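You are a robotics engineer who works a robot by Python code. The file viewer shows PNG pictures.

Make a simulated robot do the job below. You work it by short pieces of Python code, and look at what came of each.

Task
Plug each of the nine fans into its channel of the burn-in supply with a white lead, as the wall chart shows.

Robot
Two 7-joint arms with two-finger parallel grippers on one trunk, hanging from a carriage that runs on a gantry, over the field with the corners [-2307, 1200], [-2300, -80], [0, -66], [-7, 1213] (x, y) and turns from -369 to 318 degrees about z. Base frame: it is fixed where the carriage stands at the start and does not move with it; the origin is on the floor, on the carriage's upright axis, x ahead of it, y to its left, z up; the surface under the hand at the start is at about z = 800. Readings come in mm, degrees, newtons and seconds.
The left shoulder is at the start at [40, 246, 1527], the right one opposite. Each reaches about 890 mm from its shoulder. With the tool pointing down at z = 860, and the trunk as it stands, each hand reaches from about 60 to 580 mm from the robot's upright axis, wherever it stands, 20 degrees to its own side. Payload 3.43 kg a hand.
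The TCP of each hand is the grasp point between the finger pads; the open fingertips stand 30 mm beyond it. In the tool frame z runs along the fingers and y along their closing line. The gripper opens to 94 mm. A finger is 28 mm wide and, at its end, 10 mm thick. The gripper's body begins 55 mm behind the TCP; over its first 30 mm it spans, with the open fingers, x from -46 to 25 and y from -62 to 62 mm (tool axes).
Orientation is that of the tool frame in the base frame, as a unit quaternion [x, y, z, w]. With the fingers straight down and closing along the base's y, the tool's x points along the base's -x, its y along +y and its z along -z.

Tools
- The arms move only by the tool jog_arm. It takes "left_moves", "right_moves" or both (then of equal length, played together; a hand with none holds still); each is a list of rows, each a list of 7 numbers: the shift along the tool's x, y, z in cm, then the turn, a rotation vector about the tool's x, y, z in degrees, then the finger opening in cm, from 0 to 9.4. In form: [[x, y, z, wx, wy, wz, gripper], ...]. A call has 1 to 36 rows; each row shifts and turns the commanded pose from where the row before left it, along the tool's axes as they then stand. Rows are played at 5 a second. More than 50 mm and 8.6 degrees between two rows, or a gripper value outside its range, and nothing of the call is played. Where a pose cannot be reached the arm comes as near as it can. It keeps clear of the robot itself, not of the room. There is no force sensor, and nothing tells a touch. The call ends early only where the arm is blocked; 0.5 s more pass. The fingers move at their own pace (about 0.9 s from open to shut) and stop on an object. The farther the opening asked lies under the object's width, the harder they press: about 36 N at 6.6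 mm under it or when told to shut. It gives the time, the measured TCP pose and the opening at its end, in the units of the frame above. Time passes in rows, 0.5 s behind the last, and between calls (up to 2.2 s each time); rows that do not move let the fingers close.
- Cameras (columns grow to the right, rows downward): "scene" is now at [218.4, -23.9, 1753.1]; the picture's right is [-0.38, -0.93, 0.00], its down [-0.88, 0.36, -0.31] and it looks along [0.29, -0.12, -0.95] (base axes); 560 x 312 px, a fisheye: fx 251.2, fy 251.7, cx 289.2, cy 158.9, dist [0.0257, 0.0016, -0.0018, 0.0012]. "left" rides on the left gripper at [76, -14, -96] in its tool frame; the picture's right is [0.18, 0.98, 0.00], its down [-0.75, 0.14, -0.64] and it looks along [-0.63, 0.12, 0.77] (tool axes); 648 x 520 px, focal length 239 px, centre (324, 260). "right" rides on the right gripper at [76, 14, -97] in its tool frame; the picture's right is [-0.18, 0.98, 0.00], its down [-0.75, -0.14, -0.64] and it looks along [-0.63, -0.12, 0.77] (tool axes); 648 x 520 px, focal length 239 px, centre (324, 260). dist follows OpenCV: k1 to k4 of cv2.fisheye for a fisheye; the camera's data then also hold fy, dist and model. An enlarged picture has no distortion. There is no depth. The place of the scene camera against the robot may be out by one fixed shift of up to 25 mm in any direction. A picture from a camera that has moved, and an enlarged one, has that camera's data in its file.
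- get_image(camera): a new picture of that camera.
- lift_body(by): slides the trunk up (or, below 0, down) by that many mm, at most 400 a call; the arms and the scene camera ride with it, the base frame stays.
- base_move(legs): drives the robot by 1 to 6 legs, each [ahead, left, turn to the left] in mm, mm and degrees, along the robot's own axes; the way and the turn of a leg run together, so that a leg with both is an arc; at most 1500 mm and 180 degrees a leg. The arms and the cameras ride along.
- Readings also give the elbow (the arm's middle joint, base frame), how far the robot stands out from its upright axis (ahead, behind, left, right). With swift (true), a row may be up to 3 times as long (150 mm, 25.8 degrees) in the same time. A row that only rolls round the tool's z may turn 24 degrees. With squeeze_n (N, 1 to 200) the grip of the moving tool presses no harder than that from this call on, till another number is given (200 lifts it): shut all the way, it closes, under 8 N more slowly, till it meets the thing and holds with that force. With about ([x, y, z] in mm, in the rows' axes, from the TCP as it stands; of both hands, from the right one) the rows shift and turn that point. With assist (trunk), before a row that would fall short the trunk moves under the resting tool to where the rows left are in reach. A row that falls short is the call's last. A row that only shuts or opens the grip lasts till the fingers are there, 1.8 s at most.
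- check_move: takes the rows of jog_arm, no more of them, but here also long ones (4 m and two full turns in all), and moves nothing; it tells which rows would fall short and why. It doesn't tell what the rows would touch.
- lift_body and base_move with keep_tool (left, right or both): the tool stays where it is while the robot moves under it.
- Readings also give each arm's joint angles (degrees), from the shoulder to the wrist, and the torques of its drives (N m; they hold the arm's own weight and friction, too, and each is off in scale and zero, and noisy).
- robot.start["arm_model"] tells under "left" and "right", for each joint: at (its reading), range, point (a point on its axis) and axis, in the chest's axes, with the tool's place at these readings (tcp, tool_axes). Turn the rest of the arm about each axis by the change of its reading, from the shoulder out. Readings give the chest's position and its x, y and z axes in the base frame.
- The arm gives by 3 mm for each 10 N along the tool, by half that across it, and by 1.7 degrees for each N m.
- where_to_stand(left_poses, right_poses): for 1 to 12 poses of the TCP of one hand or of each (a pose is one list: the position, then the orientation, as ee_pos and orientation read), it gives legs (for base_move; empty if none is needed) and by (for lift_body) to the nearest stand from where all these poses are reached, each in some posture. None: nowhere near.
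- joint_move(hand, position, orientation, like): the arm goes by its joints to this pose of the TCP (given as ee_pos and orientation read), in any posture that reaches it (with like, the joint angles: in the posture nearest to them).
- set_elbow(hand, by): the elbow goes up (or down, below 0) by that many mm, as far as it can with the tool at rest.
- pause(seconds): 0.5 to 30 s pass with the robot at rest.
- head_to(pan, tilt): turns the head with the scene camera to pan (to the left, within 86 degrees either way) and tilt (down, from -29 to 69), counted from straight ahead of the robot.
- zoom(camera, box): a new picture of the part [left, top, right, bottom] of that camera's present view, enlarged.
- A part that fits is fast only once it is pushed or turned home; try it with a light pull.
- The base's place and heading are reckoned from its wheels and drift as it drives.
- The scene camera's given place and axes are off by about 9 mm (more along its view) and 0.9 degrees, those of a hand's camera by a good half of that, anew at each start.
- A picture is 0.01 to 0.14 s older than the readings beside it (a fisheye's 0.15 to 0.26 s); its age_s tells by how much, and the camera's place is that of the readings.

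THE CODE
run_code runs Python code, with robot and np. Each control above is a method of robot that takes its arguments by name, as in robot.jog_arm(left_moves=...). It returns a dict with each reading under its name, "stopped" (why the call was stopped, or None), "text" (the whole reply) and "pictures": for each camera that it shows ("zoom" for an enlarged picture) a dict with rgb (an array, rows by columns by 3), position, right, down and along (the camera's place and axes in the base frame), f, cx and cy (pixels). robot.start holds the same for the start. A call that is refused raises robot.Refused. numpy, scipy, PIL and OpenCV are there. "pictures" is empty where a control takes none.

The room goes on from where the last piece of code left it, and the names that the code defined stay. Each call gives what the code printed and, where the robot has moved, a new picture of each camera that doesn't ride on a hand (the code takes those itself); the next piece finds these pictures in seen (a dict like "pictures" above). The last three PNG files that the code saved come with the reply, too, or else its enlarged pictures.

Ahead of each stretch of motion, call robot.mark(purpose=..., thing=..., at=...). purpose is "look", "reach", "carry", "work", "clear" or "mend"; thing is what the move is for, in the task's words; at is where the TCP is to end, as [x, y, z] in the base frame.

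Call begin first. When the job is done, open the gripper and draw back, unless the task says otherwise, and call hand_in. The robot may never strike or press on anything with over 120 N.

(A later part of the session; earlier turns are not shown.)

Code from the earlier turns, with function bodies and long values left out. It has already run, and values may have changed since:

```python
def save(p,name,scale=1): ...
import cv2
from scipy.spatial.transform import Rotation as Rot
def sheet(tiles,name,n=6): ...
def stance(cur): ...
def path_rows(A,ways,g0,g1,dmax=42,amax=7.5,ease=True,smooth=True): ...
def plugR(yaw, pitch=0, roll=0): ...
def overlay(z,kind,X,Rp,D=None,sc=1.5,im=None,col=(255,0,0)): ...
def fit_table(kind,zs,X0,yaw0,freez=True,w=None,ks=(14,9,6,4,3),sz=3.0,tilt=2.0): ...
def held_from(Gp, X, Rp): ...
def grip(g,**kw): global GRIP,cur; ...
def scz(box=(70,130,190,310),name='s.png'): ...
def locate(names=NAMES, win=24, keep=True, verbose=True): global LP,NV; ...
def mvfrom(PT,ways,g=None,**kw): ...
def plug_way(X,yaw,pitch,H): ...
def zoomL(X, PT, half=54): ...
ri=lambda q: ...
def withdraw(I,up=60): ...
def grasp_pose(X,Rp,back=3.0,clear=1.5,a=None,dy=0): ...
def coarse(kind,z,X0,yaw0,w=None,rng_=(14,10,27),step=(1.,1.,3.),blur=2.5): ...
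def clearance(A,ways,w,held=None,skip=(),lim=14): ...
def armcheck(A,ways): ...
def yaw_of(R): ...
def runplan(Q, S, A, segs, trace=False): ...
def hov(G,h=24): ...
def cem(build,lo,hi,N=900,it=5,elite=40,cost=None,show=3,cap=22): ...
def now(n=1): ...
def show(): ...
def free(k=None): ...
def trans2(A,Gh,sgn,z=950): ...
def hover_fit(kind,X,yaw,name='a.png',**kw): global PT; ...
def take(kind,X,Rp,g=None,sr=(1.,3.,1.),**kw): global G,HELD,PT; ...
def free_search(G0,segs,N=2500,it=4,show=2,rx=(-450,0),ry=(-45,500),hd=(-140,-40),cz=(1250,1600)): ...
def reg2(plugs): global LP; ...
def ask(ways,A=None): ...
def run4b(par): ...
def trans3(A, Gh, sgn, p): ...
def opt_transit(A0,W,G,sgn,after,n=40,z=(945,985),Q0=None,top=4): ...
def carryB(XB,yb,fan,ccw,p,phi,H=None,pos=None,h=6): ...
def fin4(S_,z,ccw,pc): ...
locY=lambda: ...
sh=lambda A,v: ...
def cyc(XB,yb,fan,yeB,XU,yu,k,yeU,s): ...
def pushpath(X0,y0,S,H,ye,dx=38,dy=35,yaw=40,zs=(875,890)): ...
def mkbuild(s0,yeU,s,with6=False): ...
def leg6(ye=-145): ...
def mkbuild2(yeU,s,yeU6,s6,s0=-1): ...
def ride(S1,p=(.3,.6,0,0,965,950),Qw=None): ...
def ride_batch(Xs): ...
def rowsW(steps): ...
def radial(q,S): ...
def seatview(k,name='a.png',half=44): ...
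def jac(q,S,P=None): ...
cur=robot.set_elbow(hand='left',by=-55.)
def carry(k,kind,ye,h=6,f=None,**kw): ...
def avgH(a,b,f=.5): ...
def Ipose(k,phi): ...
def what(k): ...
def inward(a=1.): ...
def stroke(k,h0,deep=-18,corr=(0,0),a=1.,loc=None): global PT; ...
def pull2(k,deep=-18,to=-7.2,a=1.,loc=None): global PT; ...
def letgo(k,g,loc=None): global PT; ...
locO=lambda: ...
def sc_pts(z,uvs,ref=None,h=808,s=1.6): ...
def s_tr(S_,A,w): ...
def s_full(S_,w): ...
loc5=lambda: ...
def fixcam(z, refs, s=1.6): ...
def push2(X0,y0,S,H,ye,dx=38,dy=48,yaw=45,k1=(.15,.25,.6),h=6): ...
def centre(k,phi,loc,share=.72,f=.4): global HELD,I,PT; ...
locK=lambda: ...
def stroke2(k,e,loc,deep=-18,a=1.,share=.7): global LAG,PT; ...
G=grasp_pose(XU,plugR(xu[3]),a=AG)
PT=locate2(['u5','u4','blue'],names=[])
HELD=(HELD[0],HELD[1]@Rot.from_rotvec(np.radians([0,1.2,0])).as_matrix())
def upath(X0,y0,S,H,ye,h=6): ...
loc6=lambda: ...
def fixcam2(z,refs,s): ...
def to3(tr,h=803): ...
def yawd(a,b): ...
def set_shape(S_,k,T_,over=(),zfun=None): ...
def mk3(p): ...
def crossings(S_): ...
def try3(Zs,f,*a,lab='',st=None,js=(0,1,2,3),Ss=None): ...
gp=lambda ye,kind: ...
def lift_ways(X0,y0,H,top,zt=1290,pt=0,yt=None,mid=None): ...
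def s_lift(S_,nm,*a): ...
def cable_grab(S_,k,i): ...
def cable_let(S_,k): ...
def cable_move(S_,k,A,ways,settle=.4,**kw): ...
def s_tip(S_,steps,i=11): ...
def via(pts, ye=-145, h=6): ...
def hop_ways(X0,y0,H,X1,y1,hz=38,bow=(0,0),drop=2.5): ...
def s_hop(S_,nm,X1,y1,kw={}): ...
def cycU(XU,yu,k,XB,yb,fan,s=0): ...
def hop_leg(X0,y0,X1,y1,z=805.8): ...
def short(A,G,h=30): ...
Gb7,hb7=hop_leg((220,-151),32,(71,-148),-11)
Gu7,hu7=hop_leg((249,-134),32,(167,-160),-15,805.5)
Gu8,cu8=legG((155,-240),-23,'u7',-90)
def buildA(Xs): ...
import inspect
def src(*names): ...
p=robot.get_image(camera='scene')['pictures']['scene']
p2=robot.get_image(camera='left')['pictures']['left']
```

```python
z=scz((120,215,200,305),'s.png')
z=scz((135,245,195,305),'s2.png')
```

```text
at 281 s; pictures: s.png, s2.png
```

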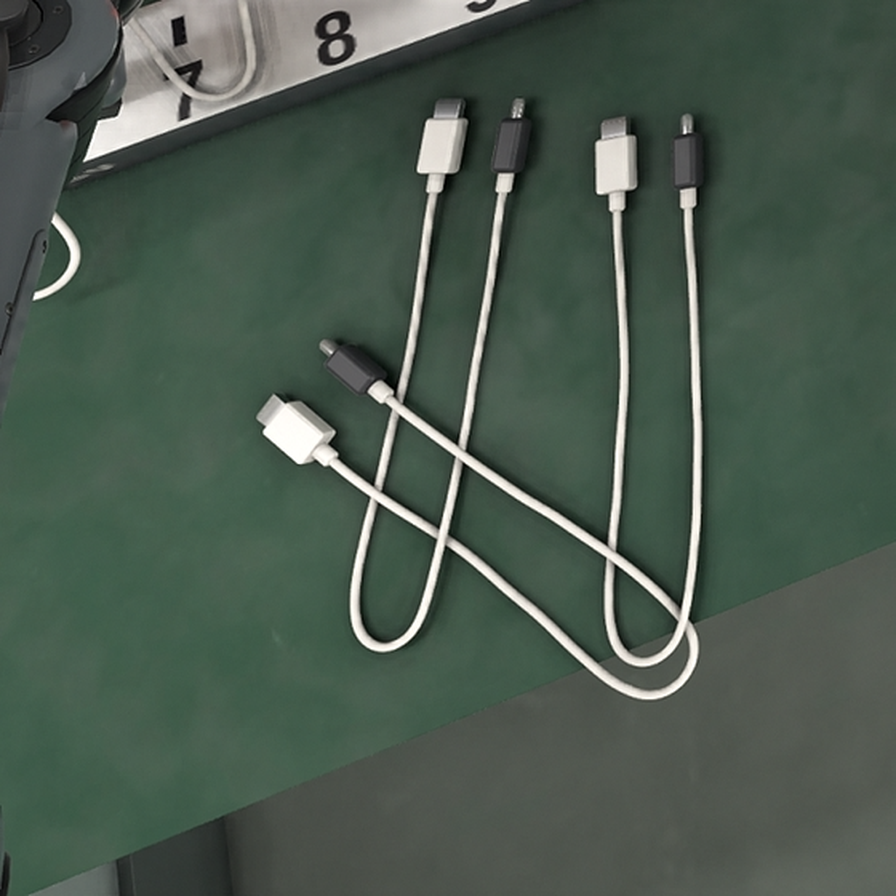

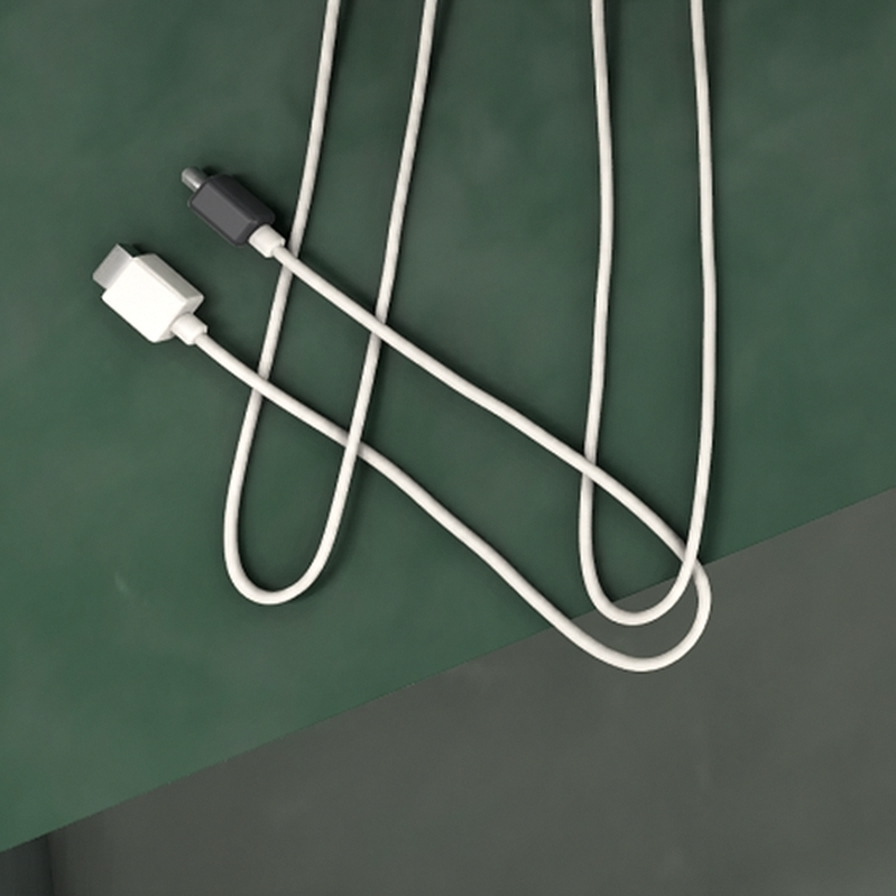

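```python
import time
t0=time.time()
segsA=[('p',hb7),('p',short(hb7[-1],Gu7)),('p',hu7),('p',short(hu7[-1],Gu8)),('p',cu8)]
SA,QA,mA=free_search(Gb7,segsA,N=2500,it=4,show=5,rx=(-700,0),ry=(-45,500),hd=(-140,-40))
print(time.time()-t0)
```

```text
[21, 21, 23, 31, 20] [-279, 106, -83, 1485] [-1, 48, -82, 72, 60, -31, -100] [[-2, 50, -84, 70, 59, -29, -96], [7, 55, -96, 63, 52, 10, -107], [16, 52, -96, 57, 41, 18, -108], [63, 28, -125, 51, -53, -22, -149]]
   [28, 29, 30, 43, 19] [-255, 63, -72, 1507] [-2, 40, -76, 68, 54, -20, -110] [[-2, 43, -77, 66, 54, -18, -106], [9, 50, -90, 62, 40, 18, -118], [19, 44, -91, 55, 29, 23, -120], [60, 14, -128, 44, -53, -23, -152]]
   [28, 28, 29, 41, 19] [-276, 83, -76, 1499] [-2, 43, -76, 68, 54, -23, -106] [[-2, 46, -77, 66, 54, -21, -102], [8, 51, -90, 61, 43, 17, -114], [18, 46, -91, 54, 32, 24, -116], [61, 18, -128, 43, -52, -20, -153]]
   [19, 19, 21, 31, 19] [-264, 121, -84, 1474] [3, 49, -88, 75, 62, -35, -101] [[2, 51, -89, 74, 61, -34, -97], [11, 56, -101, 69, 53, 6, -108], [20, 53, -100, 62, 41, 14, -108], [65, 26, -128, 52, -55, -20, -146]]
   [22, 22, 23, 34, 18] [-275, 92, -80, 1479] [1, 48, -85, 74, 60, -30, -103] [[1, 51, -87, 72, 59, -29, -98], [10, 56, -98, 67, 50, 11, -110], [20, 52, -98, 60, 39, 18, -111], [65, 24, -128, 53, -54, -22, -148]]
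6.724844455718994
at 281 s; pictures: none, as the robot has not moved
```

```python
W=withdraw(PT,95)
def rollang(A,B,sgn):
    za,zb=A[1][:,2],B[1][:,2]; c=np.cross(za,zb); sw=c/(np.linalg.norm(c)+1e-9)*np.arccos(np.clip(za@zb,-1,1))
    D=(Rot.from_rotvec(sw).as_matrix()@A[1]).T@B[1]; r=np.degrees(np.arctan2(D[1,0],D[0,0]))
    return r,np.degrees(np.linalg.norm(sw))
print(rollang(W,Gb7,0), np.round(PT[1],2), np.round(Gb7[1],2))
for sg in (1,-1):
    a1,b1=trans2(W,hov(Gb7),sg,z=975)
    def buildA(Xs):
        Q,S=now(len(Xs))
        return runplan(Q,S,PT,[('p',[W]+a1),('b',Xs[:,:4]),('e',Xs[:,4]),('p',b1+[Gb7])]+segsA,True)
    print(sg); cem(buildA,[-600,-45,-120,1380,-120],[-150,300,-60,1560,120],N=500,it=4)
```

```text
(np.float64(-139.50178077052897), np.float64(45.35301204740299)) [[-0.75 -0.    0.66]
 [-0.    1.   -0.  ]
 [-0.66 -0.   -0.75]] [[ 0.29 -0.85  0.44]
 [-0.46 -0.53 -0.71]
 [ 0.84  0.   -0.54]]
1
[-232, 158, -87, 1502, -91] [28, 35, 99, 22, 22, 22, 24, 34, 20] end [58, 18, -126, 34, -54, -14, -150]
[-234, 178, -90, 1499, -92] [28, 35, 99, 22, 22, 21, 23, 33, 20] end [58, 20, -124, 32, -54, -13, -151]
[-229, 162, -89, 1509, -89] [28, 35, 99, 21, 21, 20, 23, 32, 19] end [57, 20, -125, 34, -54, -15, -149]
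-1
[-160, -45, -89, 1527, -2] [13, 14, 99, -1, -1, -1, -1, 9, -1] end [3, 42, -49, 85, -37, -77, 173]
[-194, -33, -89, 1525, 1] [13, 14, 99, -1, -1, -1, -1, 8, -1] end [5, 44, -48, 83, -37, -74, 171]
[-316, 18, -74, 1468, -73] [13, 13, 99, 1, 0, -1, -1, 5, -1] end [27, 40, -52, 68, -41, -66, 152]
at 281 s; pictures: none, as the robot has not moved
```

```python
a1,b1=trans2(W,hov(Gb7),1,z=975)
S0=np.array(stance(cur))
def buildA(Xs):
    Q,S=now(len(Xs))
    m,Q,tr=runplan(Q,S,PT,[('p',[W]+a1),('b',Xs[:,:4]),('e',Xs[:,4]),('p',b1+[Gb7])]+segsA,True)
    m=np.minimum(m,(Q[:,3]-25)); return m,Q,tr
print('fixed base'); cem(buildA,[*(S0[:3]-.01),1380,-160],[*(S0[:3]+.01),1560,60],N=300,it=3)
print('free'); xA,qA=cem(buildA,[-450,-45,-110,1380,-160],[-150,300,-60,1560,60],N=600,it=5)
print([ri(q) for q in qA])
```

```text
fixed base
[-305, 160, -88, 1453, -33] [28, 35, 99, 24, 22, 22, 24, 31, 19] end [66, 31, -127, 47, -54, -16, -152]
[-305, 160, -88, 1448, -29] [28, 35, 99, 23, 21, 21, 24, 30, 19] end [67, 32, -127, 48, -54, -16, -152]
[-305, 160, -88, 1457, -37] [28, 35, 99, 25, 22, 22, 25, 31, 19] end [65, 31, -127, 46, -53, -15, -152]
free
[-287, 84, -82, 1486, -48] [28, 35, 99, 21, 21, 21, 23, 31, 21] end [63, 29, -125, 55, -53, -25, -150]
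[-294, 41, -78, 1487, -39] [28, 34, 99, 21, 21, 21, 22, 31, 21] end [63, 31, -125, 61, -52, -29, -151]
[-278, 56, -77, 1496, -57] [28, 35, 99, 23, 23, 23, 25, 35, 20] end [62, 25, -126, 54, -53, -26, -150]
[[22, 78, -75, 109, 1, -65, 20], [24, 70, -90, 107, 30, -64, -2], [-10, 62, -49, 106, 37, -59, -25], [-2, 48, -83, 71, 60, -29, -100], [3, 51, -96, 75, 55, 0, -118], [-3, 51, -84, 69, 60, -27, -95], [6, 55, -96, 62, 53, 12, -107], [16, 52, -96, 57, 42, 20, -109], [63, 29, -125, 55, -53, -25, -150]]
at 281 s; pictures: none, as the robot has not moved
```

```python
p=opt_transit(PT,W,Gb7,1,[hb7,short(hb7[-1],Gu7),hu7,short(hu7[-1],Gu8),cu8],n=60,z=(950,990))
ws=[W]+trans3(W,hov(Gb7),1,p)
print([ri(w[0]) for w in ws]); print(clearance(PT,ws,24)); print(armcheck(PT,ws)); print(ask(ws)[:400]); print(len(path_rows(PT,ws,2.4,2.4)[0]))
```

```text
[  0.58   0.74  27.26  28.33 984.45 949.97] [22, 20, 20, 23, 30, 19] [[7, 58, -92, 81, 59, -40, -94], [12, 59, -103, 84, 57, -8, -114], [7, 60, -94, 79, 59, -38, -89], [14, 63, -103, 71, 54, 5, -102], [22, 59, -101, 63, 42, 14, -102], [68, 33, -127, 50, -55, -17, -151]]
[  0.58   1.08  33.61  48.5  952.98 956.32] [21, 20, 20, 23, 29, 18] [[8, 58, -93, 81, 59, -40, -93], [12, 59, -104, 84, 57, -9, -113], [7, 60, -95, 79, 59, -38, -89], [14, 63, -104, 71, 54, 5, -101], [23, 59, -103, 63, 43, 14, -101], [68, 33, -128, 51, -54, -16, -151]]
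[  0.23   0.88  37.03  33.94 985.42 934.68] [22, 20, 20, 23, 29, 18] [[8, 58, -93, 81, 60, -40, -93], [13, 59, -104, 84, 57, -9, -113], [8, 60, -95, 79, 59, -38, -89], [15, 63, -105, 71, 54, 5, -101], [23, 59, -103, 63, 43, 14, -101], [69, 32, -129, 51, -54, -16, -150]]
[  0.67   1.16  18.63  46.41 987.51 929.41] [22, 21, 21, 24, 31, 17] [[6, 57, -90, 81, 59, -39, -95], [10, 59, -100, 84, 56, -8, -114], [5, 60, -91, 79, 58, -37, -90], [12, 63, -100, 71, 53, 6, -103], [21, 59, -99, 63, 41, 15, -103], [67, 34, -124, 50, -55, -18, -153]]
[[264, -319, 967], [269, -221, 984], [242, -158, 950], [208, -132, 892], [201, -121, 854]]
{('finger', 'strip'): (13.0, 0.0), ('finger', 'u6'): (4.3, 0.0)}
margin 23 step 5 end [7, 61, -92, 87, 61, -41, -96]
every row is in reach
35
at 281 s; pictures: scene
```

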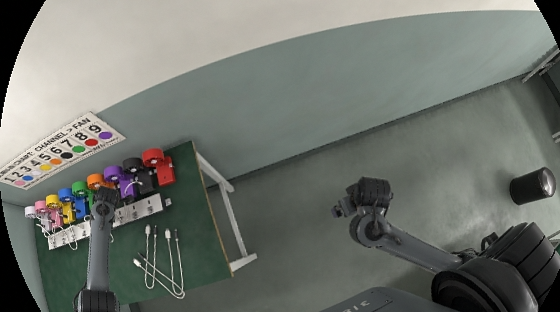

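```python
W0=(PT[0]-PT[1][:,2]*36+[0,0,6],PT[1]); W=(PT[0]-PT[1][:,2]*62+[0,0,48],PT[1])
print(clearance(PT,[W0,W],24), ri(W[0]))
robot.mark(purpose='clear',thing='draw back from the plug in channel 6',at=W[0].round(1).tolist())
mvfrom(PT,[W0,W],dmax=26)
PT=locate(free(),keep=False); save(LP,'l0.png',1.5); z=scz((60,170,190,290))
```

```text
{('finger', 'strip'): (8.4, 0.0), ('finger', 'u6'): (4.0, 0.0)} [252, -319, 968]
t 282.3 stop None read [252.5, -317.1, 968.7] grip 23.5 q [15, 39, -20, 77, -15, -88, 113] chest 1440.6
seen ['u7', 'green'] view corr [-0.16  0.21 -1.08  0.03  0.01  0.04] max res 0.2
at 282 s; pictures: scene, l0.png, s.png
```

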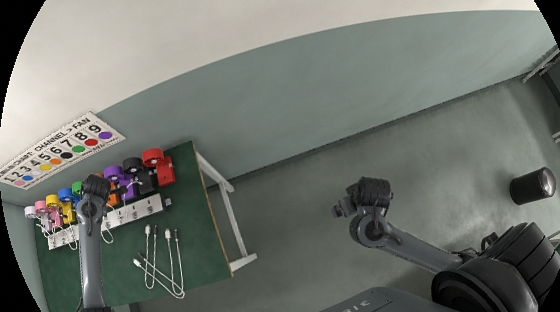

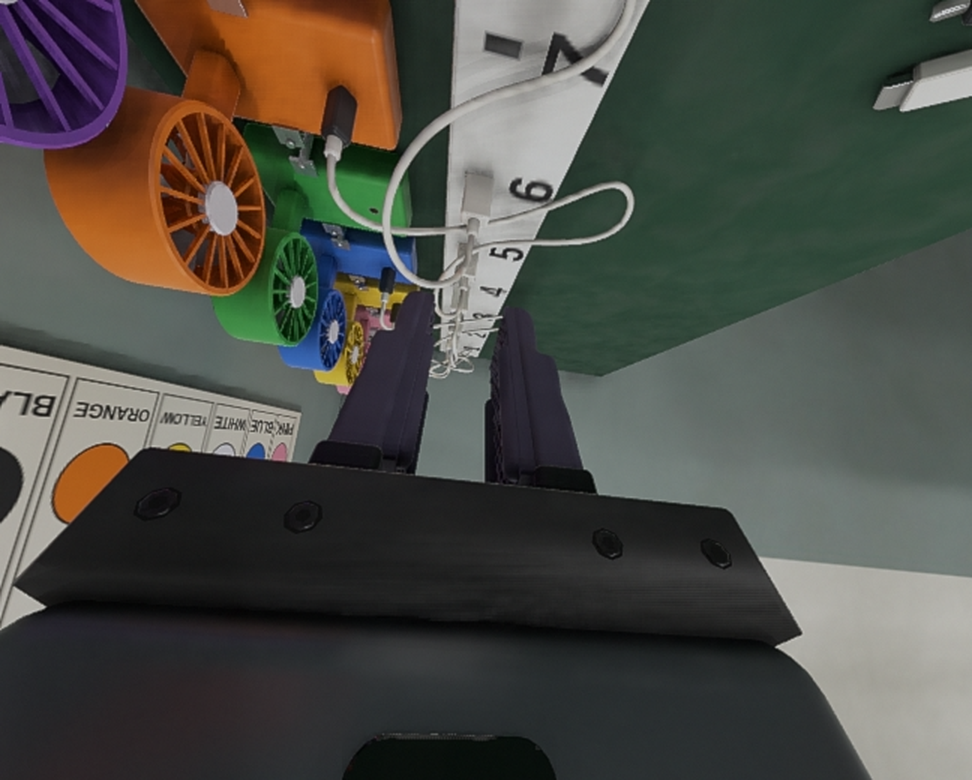

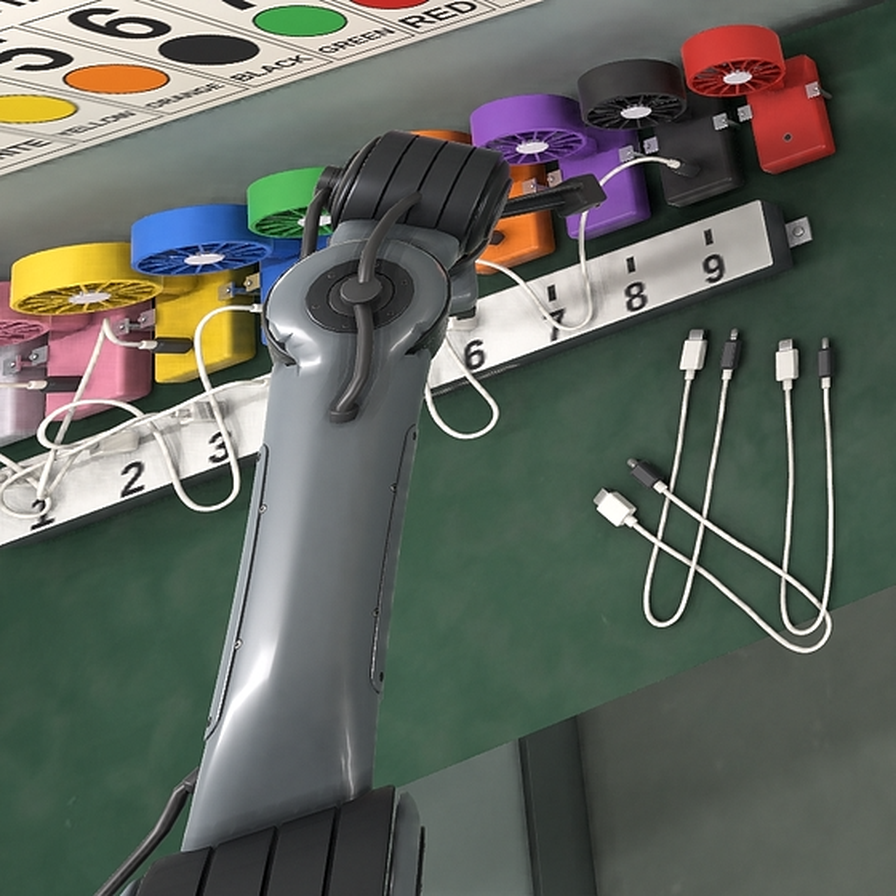

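```python
p=opt_transit(PT,None,Gb7,1,[hb7,short(hb7[-1],Gu7),hu7,short(hu7[-1],Gu8),cu8],n=60,z=(960,990),top=2)
ws=trans3(PT,hov(Gb7),1,p)
print([ri(w[0]) for w in ws]); cl=clearance(PT,ws,24); print(cl); print(armcheck(PT,ws)); print(len(path_rows(PT,ws,2.4,2.4)[0]))
if not cl:
    robot.mark(purpose='reach',thing='round plug of the white lead that is woven through the other two',at=Gb7[0].round(1).tolist())
    mvfrom(PT,ws,g=2.2)
    rB=hover_fit('b',[220,-151,806],32)
```

```text
[  0.74   1.09  31.3   39.29 977.56 946.53] [21, 20, 20, 23, 29, 18] [[8, 58, -93, 81, 60, -40, -93], [13, 59, -104, 84, 57, -9, -113], [8, 60, -95, 79, 59, -38, -89], [15, 63, -104, 71, 54, 5, -101], [23, 59, -103, 63, 43, 14, -101], [69, 33, -128, 51, -55, -16, -151]]
[  0.64   0.67  48.45  44.36 972.13 944.  ] [23, 21, 21, 23, 30, 18] [[6, 58, -91, 81, 59, -39, -94], [11, 59, -102, 85, 56, -8, -114], [6, 60, -93, 79, 59, -37, -90], [13, 63, -102, 71, 53, 5, -102], [22, 60, -100, 63, 42, 15, -103], [68, 33, -125, 51, -55, -18, -152]]
[[266, -210, 978], [242, -148, 947], [208, -131, 892], [201, -121, 854]]
{}
margin 21 step 5 end [8, 61, -93, 87, 61, -41, -96]
32
t 289.2 stop None read [200.6, -119.3, 853.3] grip 21.8 q [9, 61, -94, 87, 62, -42, -96] chest 1439.5
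seen ['u7', 'u8', 'u9', 'purple', 'red'] view corr [ 0.99  0.44  0.71 -0.01  0.06 -0.01] max res 0.9
b plug [ 222.47 -152.86  805.83   36.38    1.08   -0.29] table 799.76 med 0.15 n 140
at 289 s; pictures: scene, a.png, l0.png
```

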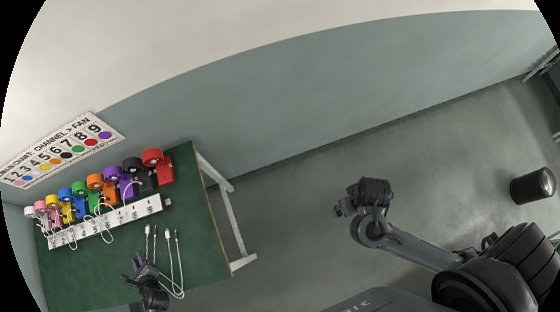

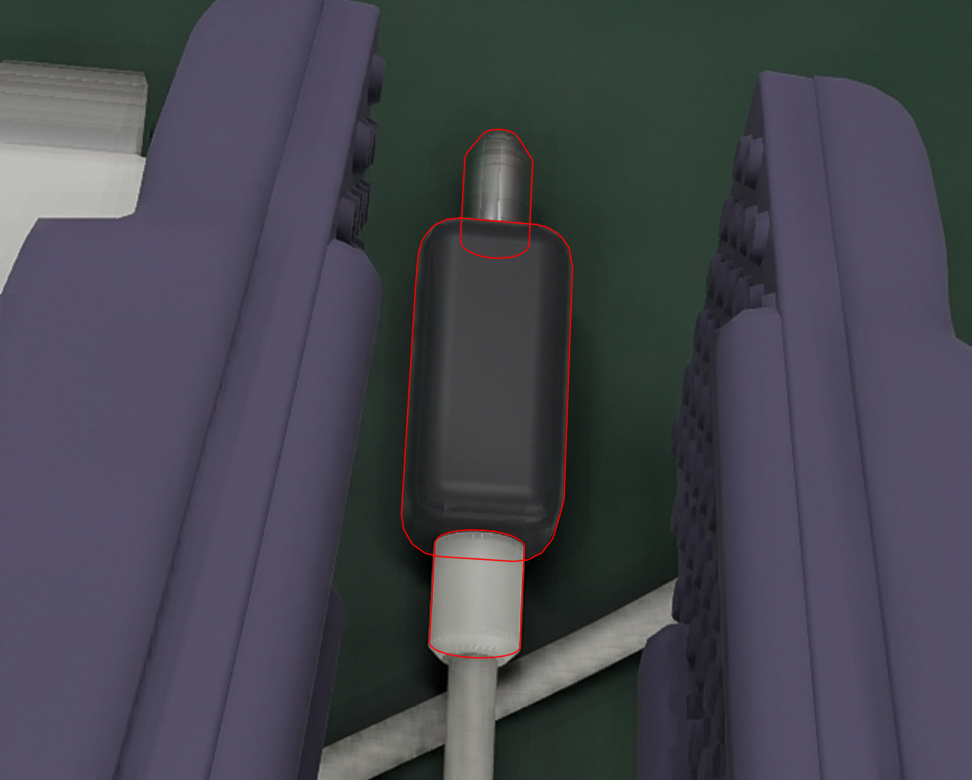

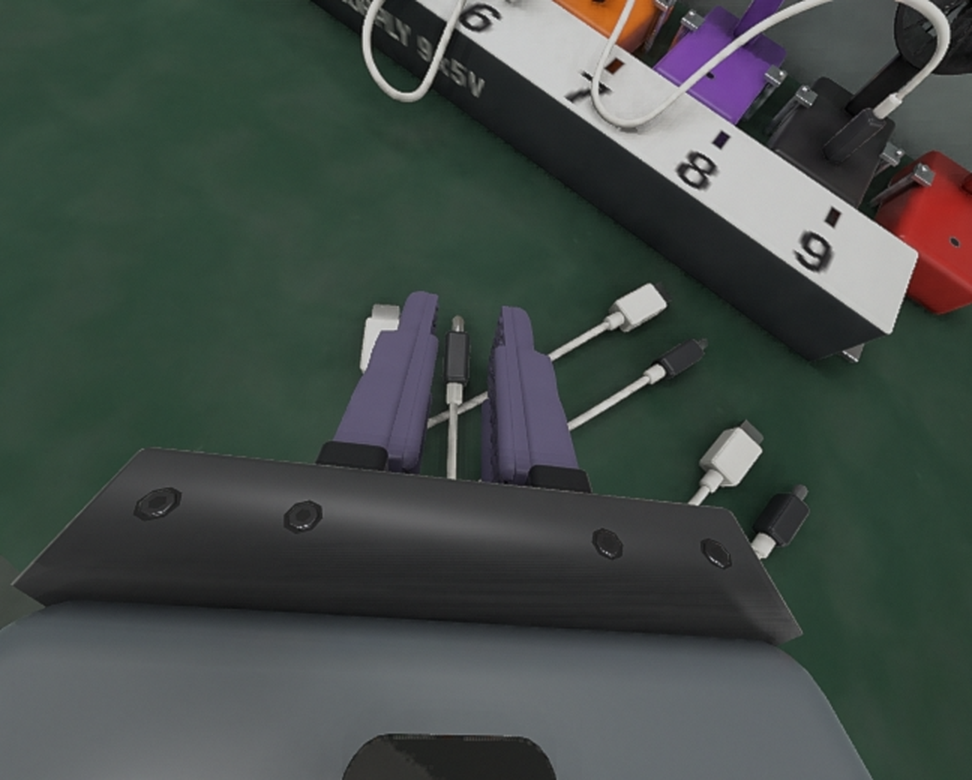

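```python
tl=[]; FIT={}
for nm,X,y in (('u8',(155,-240),-23),('b8',(123,-228),-23),('u9',(79,-203),-10),('b9',(45,-191),-13)):
    X=np.r_[X,805.8]; z=zoomL(X-plugR(y)[:,0]*10,PT,30); Xc,yc=coarse(nm[0],z,X,y)
    r=fit_table(nm[0],[z],Xc,yc,sz=.3); FIT[nm]=r[2]; tl.append(cv2.resize(overlay(z,nm[0],r[0],r[1]),None,fx=.5,fy=.5))
sheet(tl,'a.png',2)
z=scz((60,170,160,260))
```

```text
u plug [ 156.08 -241.67  805.41  -20.1     1.21    0.62] table 799.89 med 0.4 n 260
b plug [ 123.92 -230.16  805.76  -20.48    0.15   -0.14] table 799.69 med 0.06 n 219
u plug [  79.18 -204.57  804.28   -9.79    0.16   -1.82] table 798.76 med 0.54 n 308
b plug [  46.53 -192.94  805.99  -10.44   -0.39   -2.26] table 799.92 med 0.22 n 269
at 289 s; pictures: a.png, s.png
```

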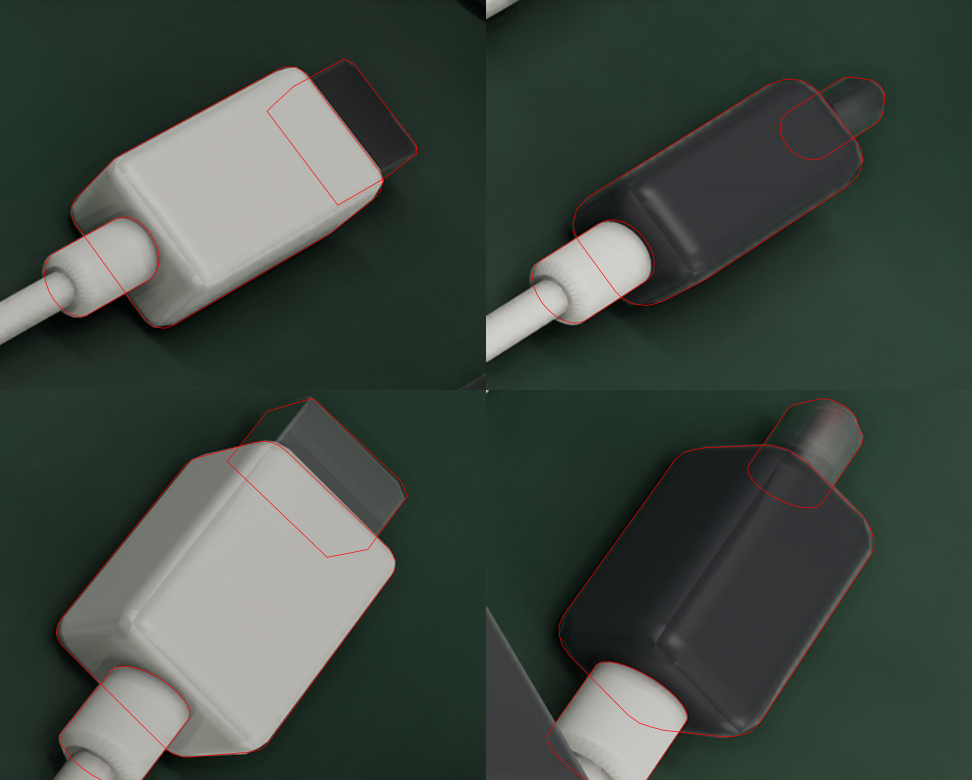

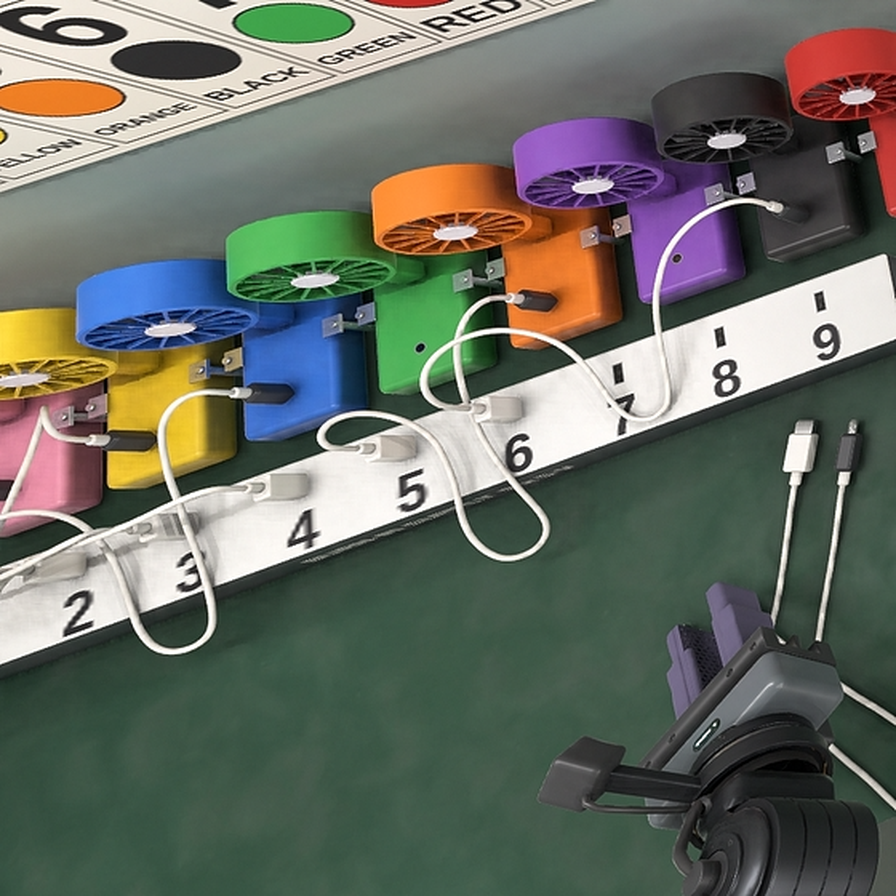

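```python
take('b',rB[0],plugR(rB[2][3]))
PT=locate(free(),keep=False)
X0=PT[0]+PT[1]@HELD[0]; y0=yaw_of(PT[1]@HELD[1]); print(X0,y0)
hb=hop_ways(np.r_[X0[:2],806.0],y0,HELD,(71.5,-149),-10)
print([ri(w[0]) for w in hb]); print(clearance(PT,hb,11,held=HELD)); print(armcheck(PT,hb)); print(ask(hb)[:200]); save(LP,'l0.png',1.5)
```

```text
t 290.1 stop None read [202.2, -123.3, 831.1] grip 21.8 q [8, 57, -92, 82, 59, -44, -92] chest 1439.5
t 290.8 grip 10.9 None
held shift(d,w,u) [0.19 0.51 0.06] turn [-0.53  2.63  1.14] sd [0.31 0.05 0.52 0.86 0.52 0.34] med 0.58 n 59 X [-0.47 -0.47 43.17] tilt 59.6
seen ['u7', 'u8', 'u9', 'purple'] view corr [ 1.29  0.59  0.16  0.    0.03 -0.02] max res 0.6
[ 222.73 -152.44  806.42] 37.34116685612953
[[194, -122, 848], [138, -115, 866], [84, -112, 851], [78, -113, 831]]
{('finger', 'bench'): (3.2, 0.95), ('plug', 'bench'): (3.5, 0.95)}
margin 15 step 6 end [13, 58, -106, 81, 61, -8, -113]
every row is in reach
at 291 s; pictures: scene, a.png, l0.png
```

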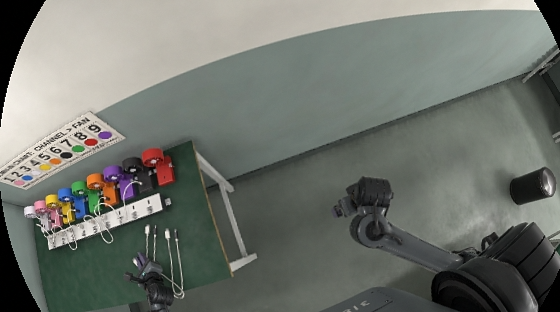

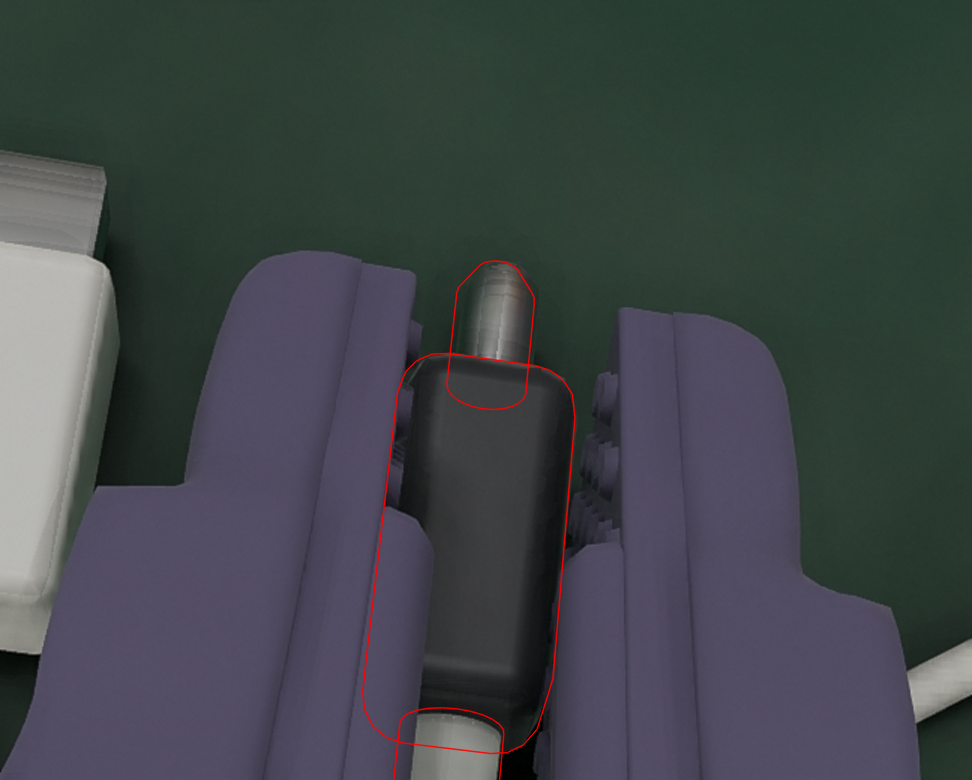

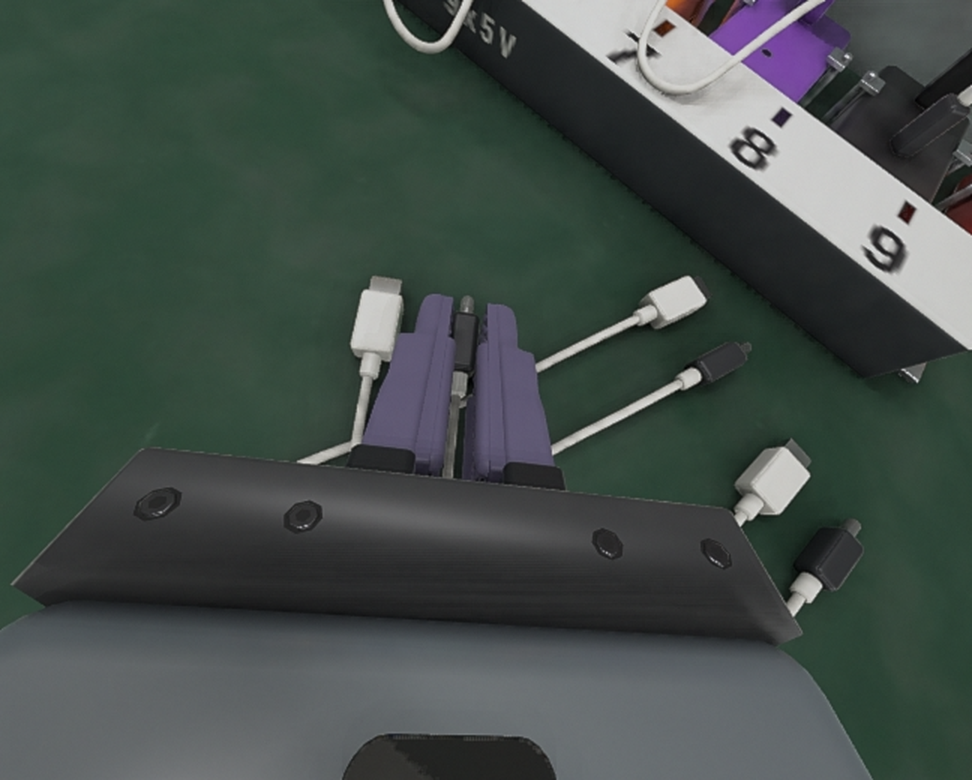

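```python
Hn=held_from(G,rB[0],plugR(rB[2][3])); HELD=Hn
X0=PT[0]+PT[1]@HELD[0]; y0=yaw_of(PT[1]@HELD[1])
hb=hop_ways(np.r_[X0[:2],806.0],y0,HELD,(71.5,-149),-10)
robot.mark(purpose='carry',thing='round plug of the woven lead, back out of the other leads to untangle them',at=hb[-1][0].round(1).tolist())
mvfrom(PT,hb[:3],dmax=30)
PT=locate(free(),keep=False); save(LP,'l0.png',1.5); z=scz((120,215,200,305)); print(PT[0]+PT[1]@HELD[0])
```

```text
t 292.8 stop None read [83.9, -115.1, 852.7] grip 10.9 q [13, 62, -104, 90, 58, -12, -114] chest 1440.0
seen [] view corr [0. 0. 0. 0. 0. 0.] max res 0.0
[  80.25 -150.54  829.73]
at 293 s; pictures: scene, l0.png, s.png
```

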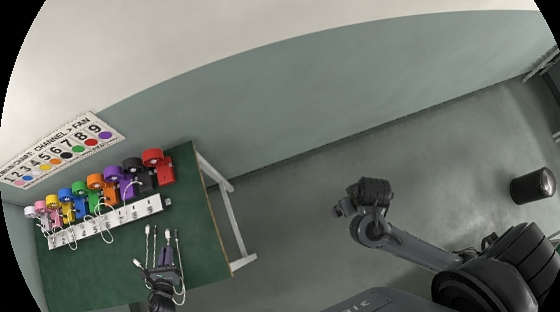

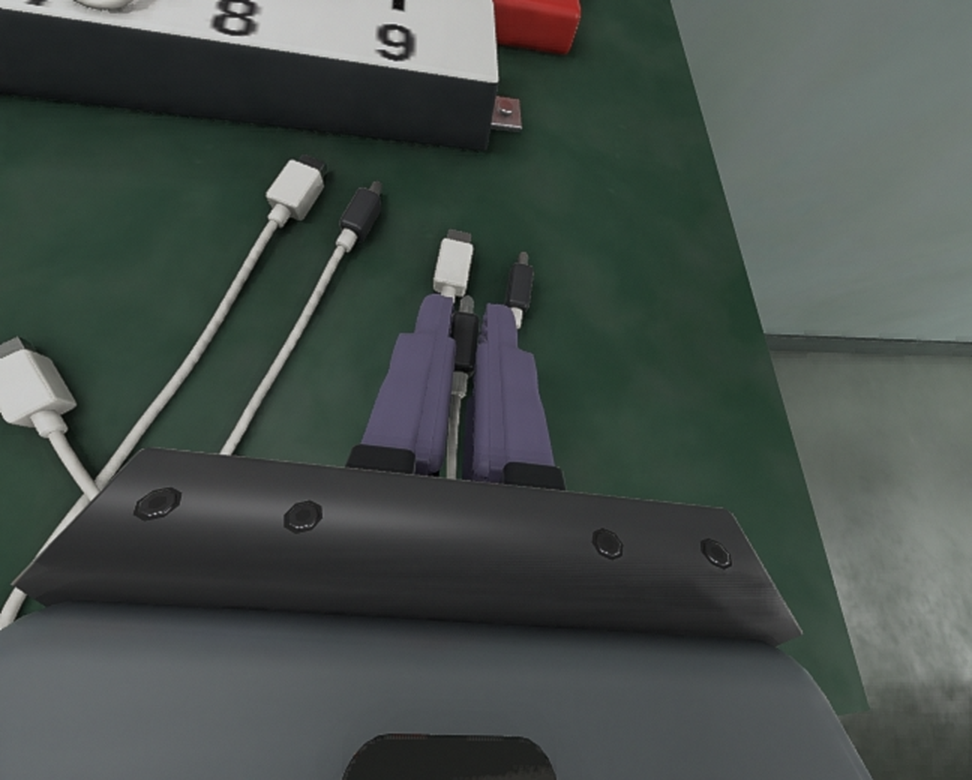

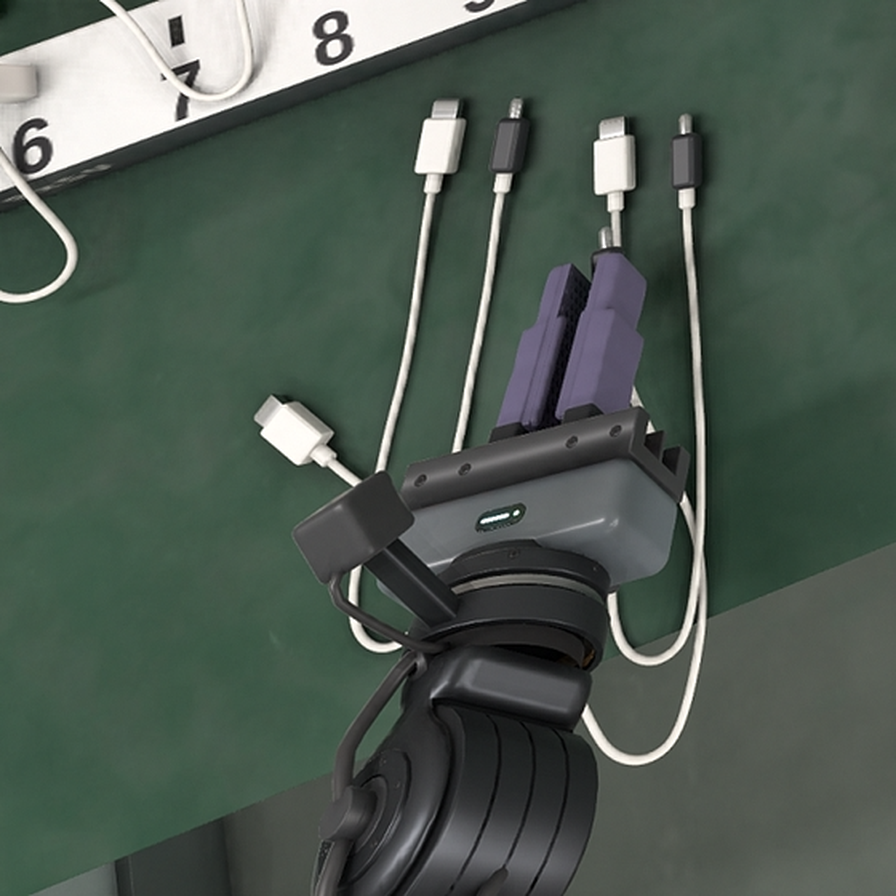

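```python
E=plug_way(np.array([71.0,-153.5,808.6]),-10,0,HELD)
mvfrom(PT,[(E[0]+[1.5,0,9],E[1]),E],dmax=10,ease=False)
PT=locate(free(),keep=False); print(PT[0]+PT[1]@HELD[0])
robot.mark(purpose='clear',thing='let go of the round plug',at=(E[0]+[0,0,30]).round(1).tolist())
grip(1.8); PT=locate(free(),keep=False); save(LP,'l0.png',1.5); z=scz((120,215,200,305))
```

```text
t 293.8 stop None read [77.3, -116.3, 831.5] grip 10.9 q [13, 59, -104, 84, 57, -9, -113] chest 1440.0
seen [] view corr [0. 0. 0. 0. 0. 0.] max res 0.0
[  70.99 -154.93  806.95]
t 294.5 grip 18.0 None
seen [] view corr [0. 0. 0. 0. 0. 0.] max res 0.0
at 295 s; pictures: scene, l0.png, s.png
```

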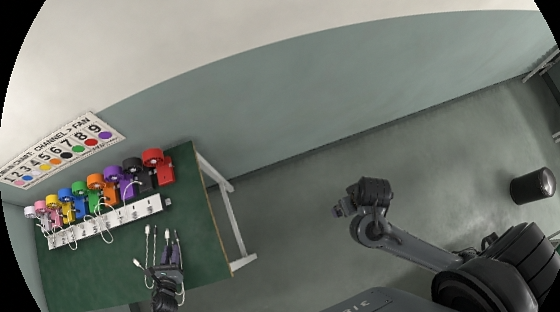

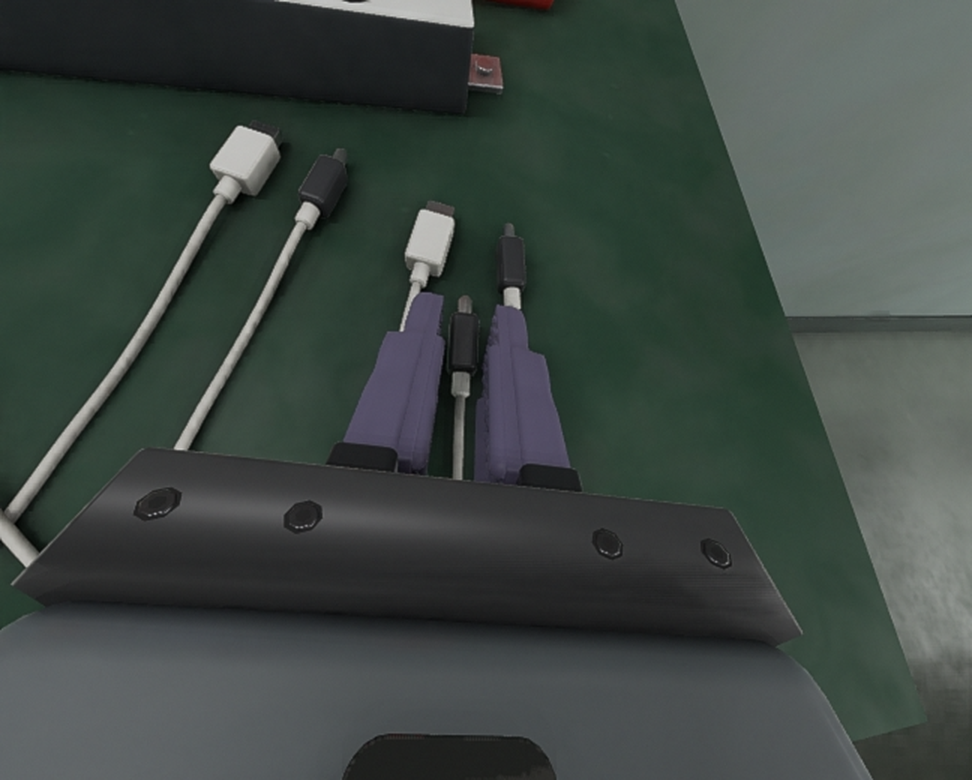

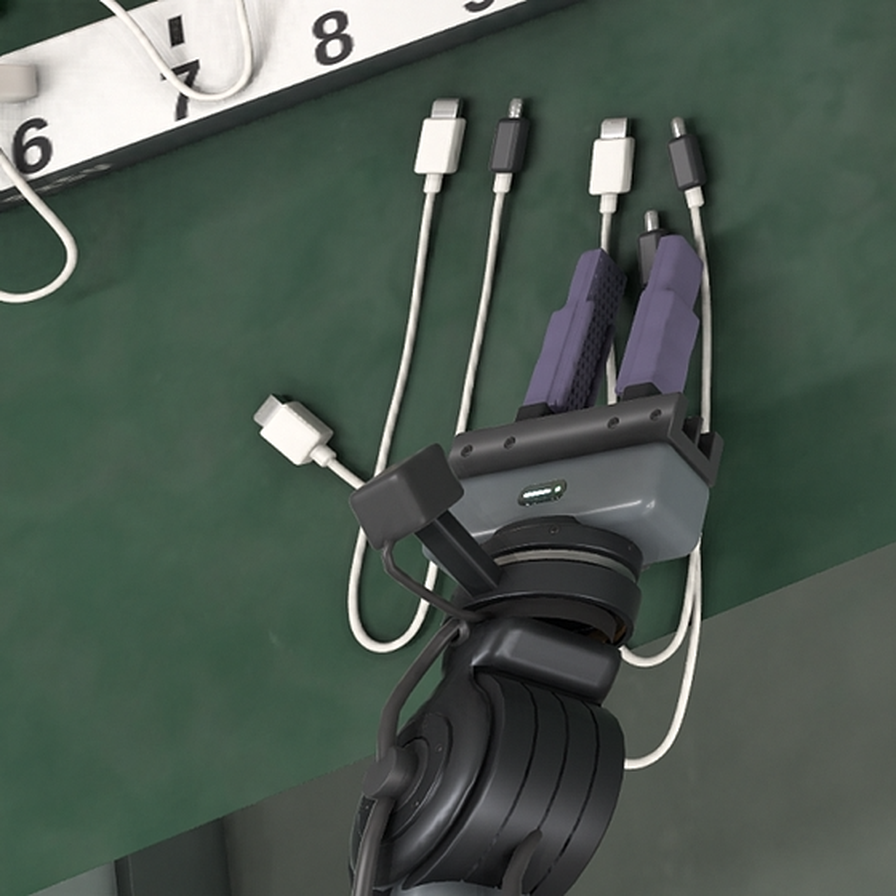

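```python
Gu7=grasp_pose(np.array([251,-136,805.6]),plugR(35),a=57)
ws=short(PT,Gu7)[:3]
print([ri(w[0]) for w in ws],clearance(PT,ws,26),armcheck(PT,ws))
robot.mark(purpose='reach',thing='flat plug of the white lead that is woven through the other two',at=Gu7[0].round(1).tolist())
# keep the fingers narrow while they leave lead 9's legs, open them on the way
rows,pl=path_rows(PT,ws,1.8,2.8,dmax=30)
for r_ in rows[:2]: r_[6]=1.8
t=robot.check_move(left_moves=rows)['text']; print(t[:100])
if 'every row is in reach' in t:
    cur=robot.jog_arm(left_moves=rows); GRIP=2.8; show()
    rU=hover_fit('u',[251,-136,805.6],35); z=scz((120,215,200,305))
```

```text
[[78, -120, 861], [154, -113, 878], [231, -107, 854]] {} margin 19 step 3 end [8, 63, -94, 86, 61, -42, -91]
every row is in reach
t 296.8 None tcp [230.2, -102.3, 854.3] q [9, 63, -96, 85, 61, -42, -91] st [-306.6  160.7  -88.1 1440.2] right [-532.5, -66.2, 944.3] elbow [231.0, 114.9, 1261.2]
seen ['u7', 'u8', 'u9'] view corr [ 1.63  0.36  0.79  0.03 -0.02 -0.  ] max res 0.8
u plug [ 251.8  -134.78  804.99   36.58    0.92   -0.13] table 799.47 med 0.01 n 168
at 297 s; pictures: scene, a.png, l0.png, s.png
```

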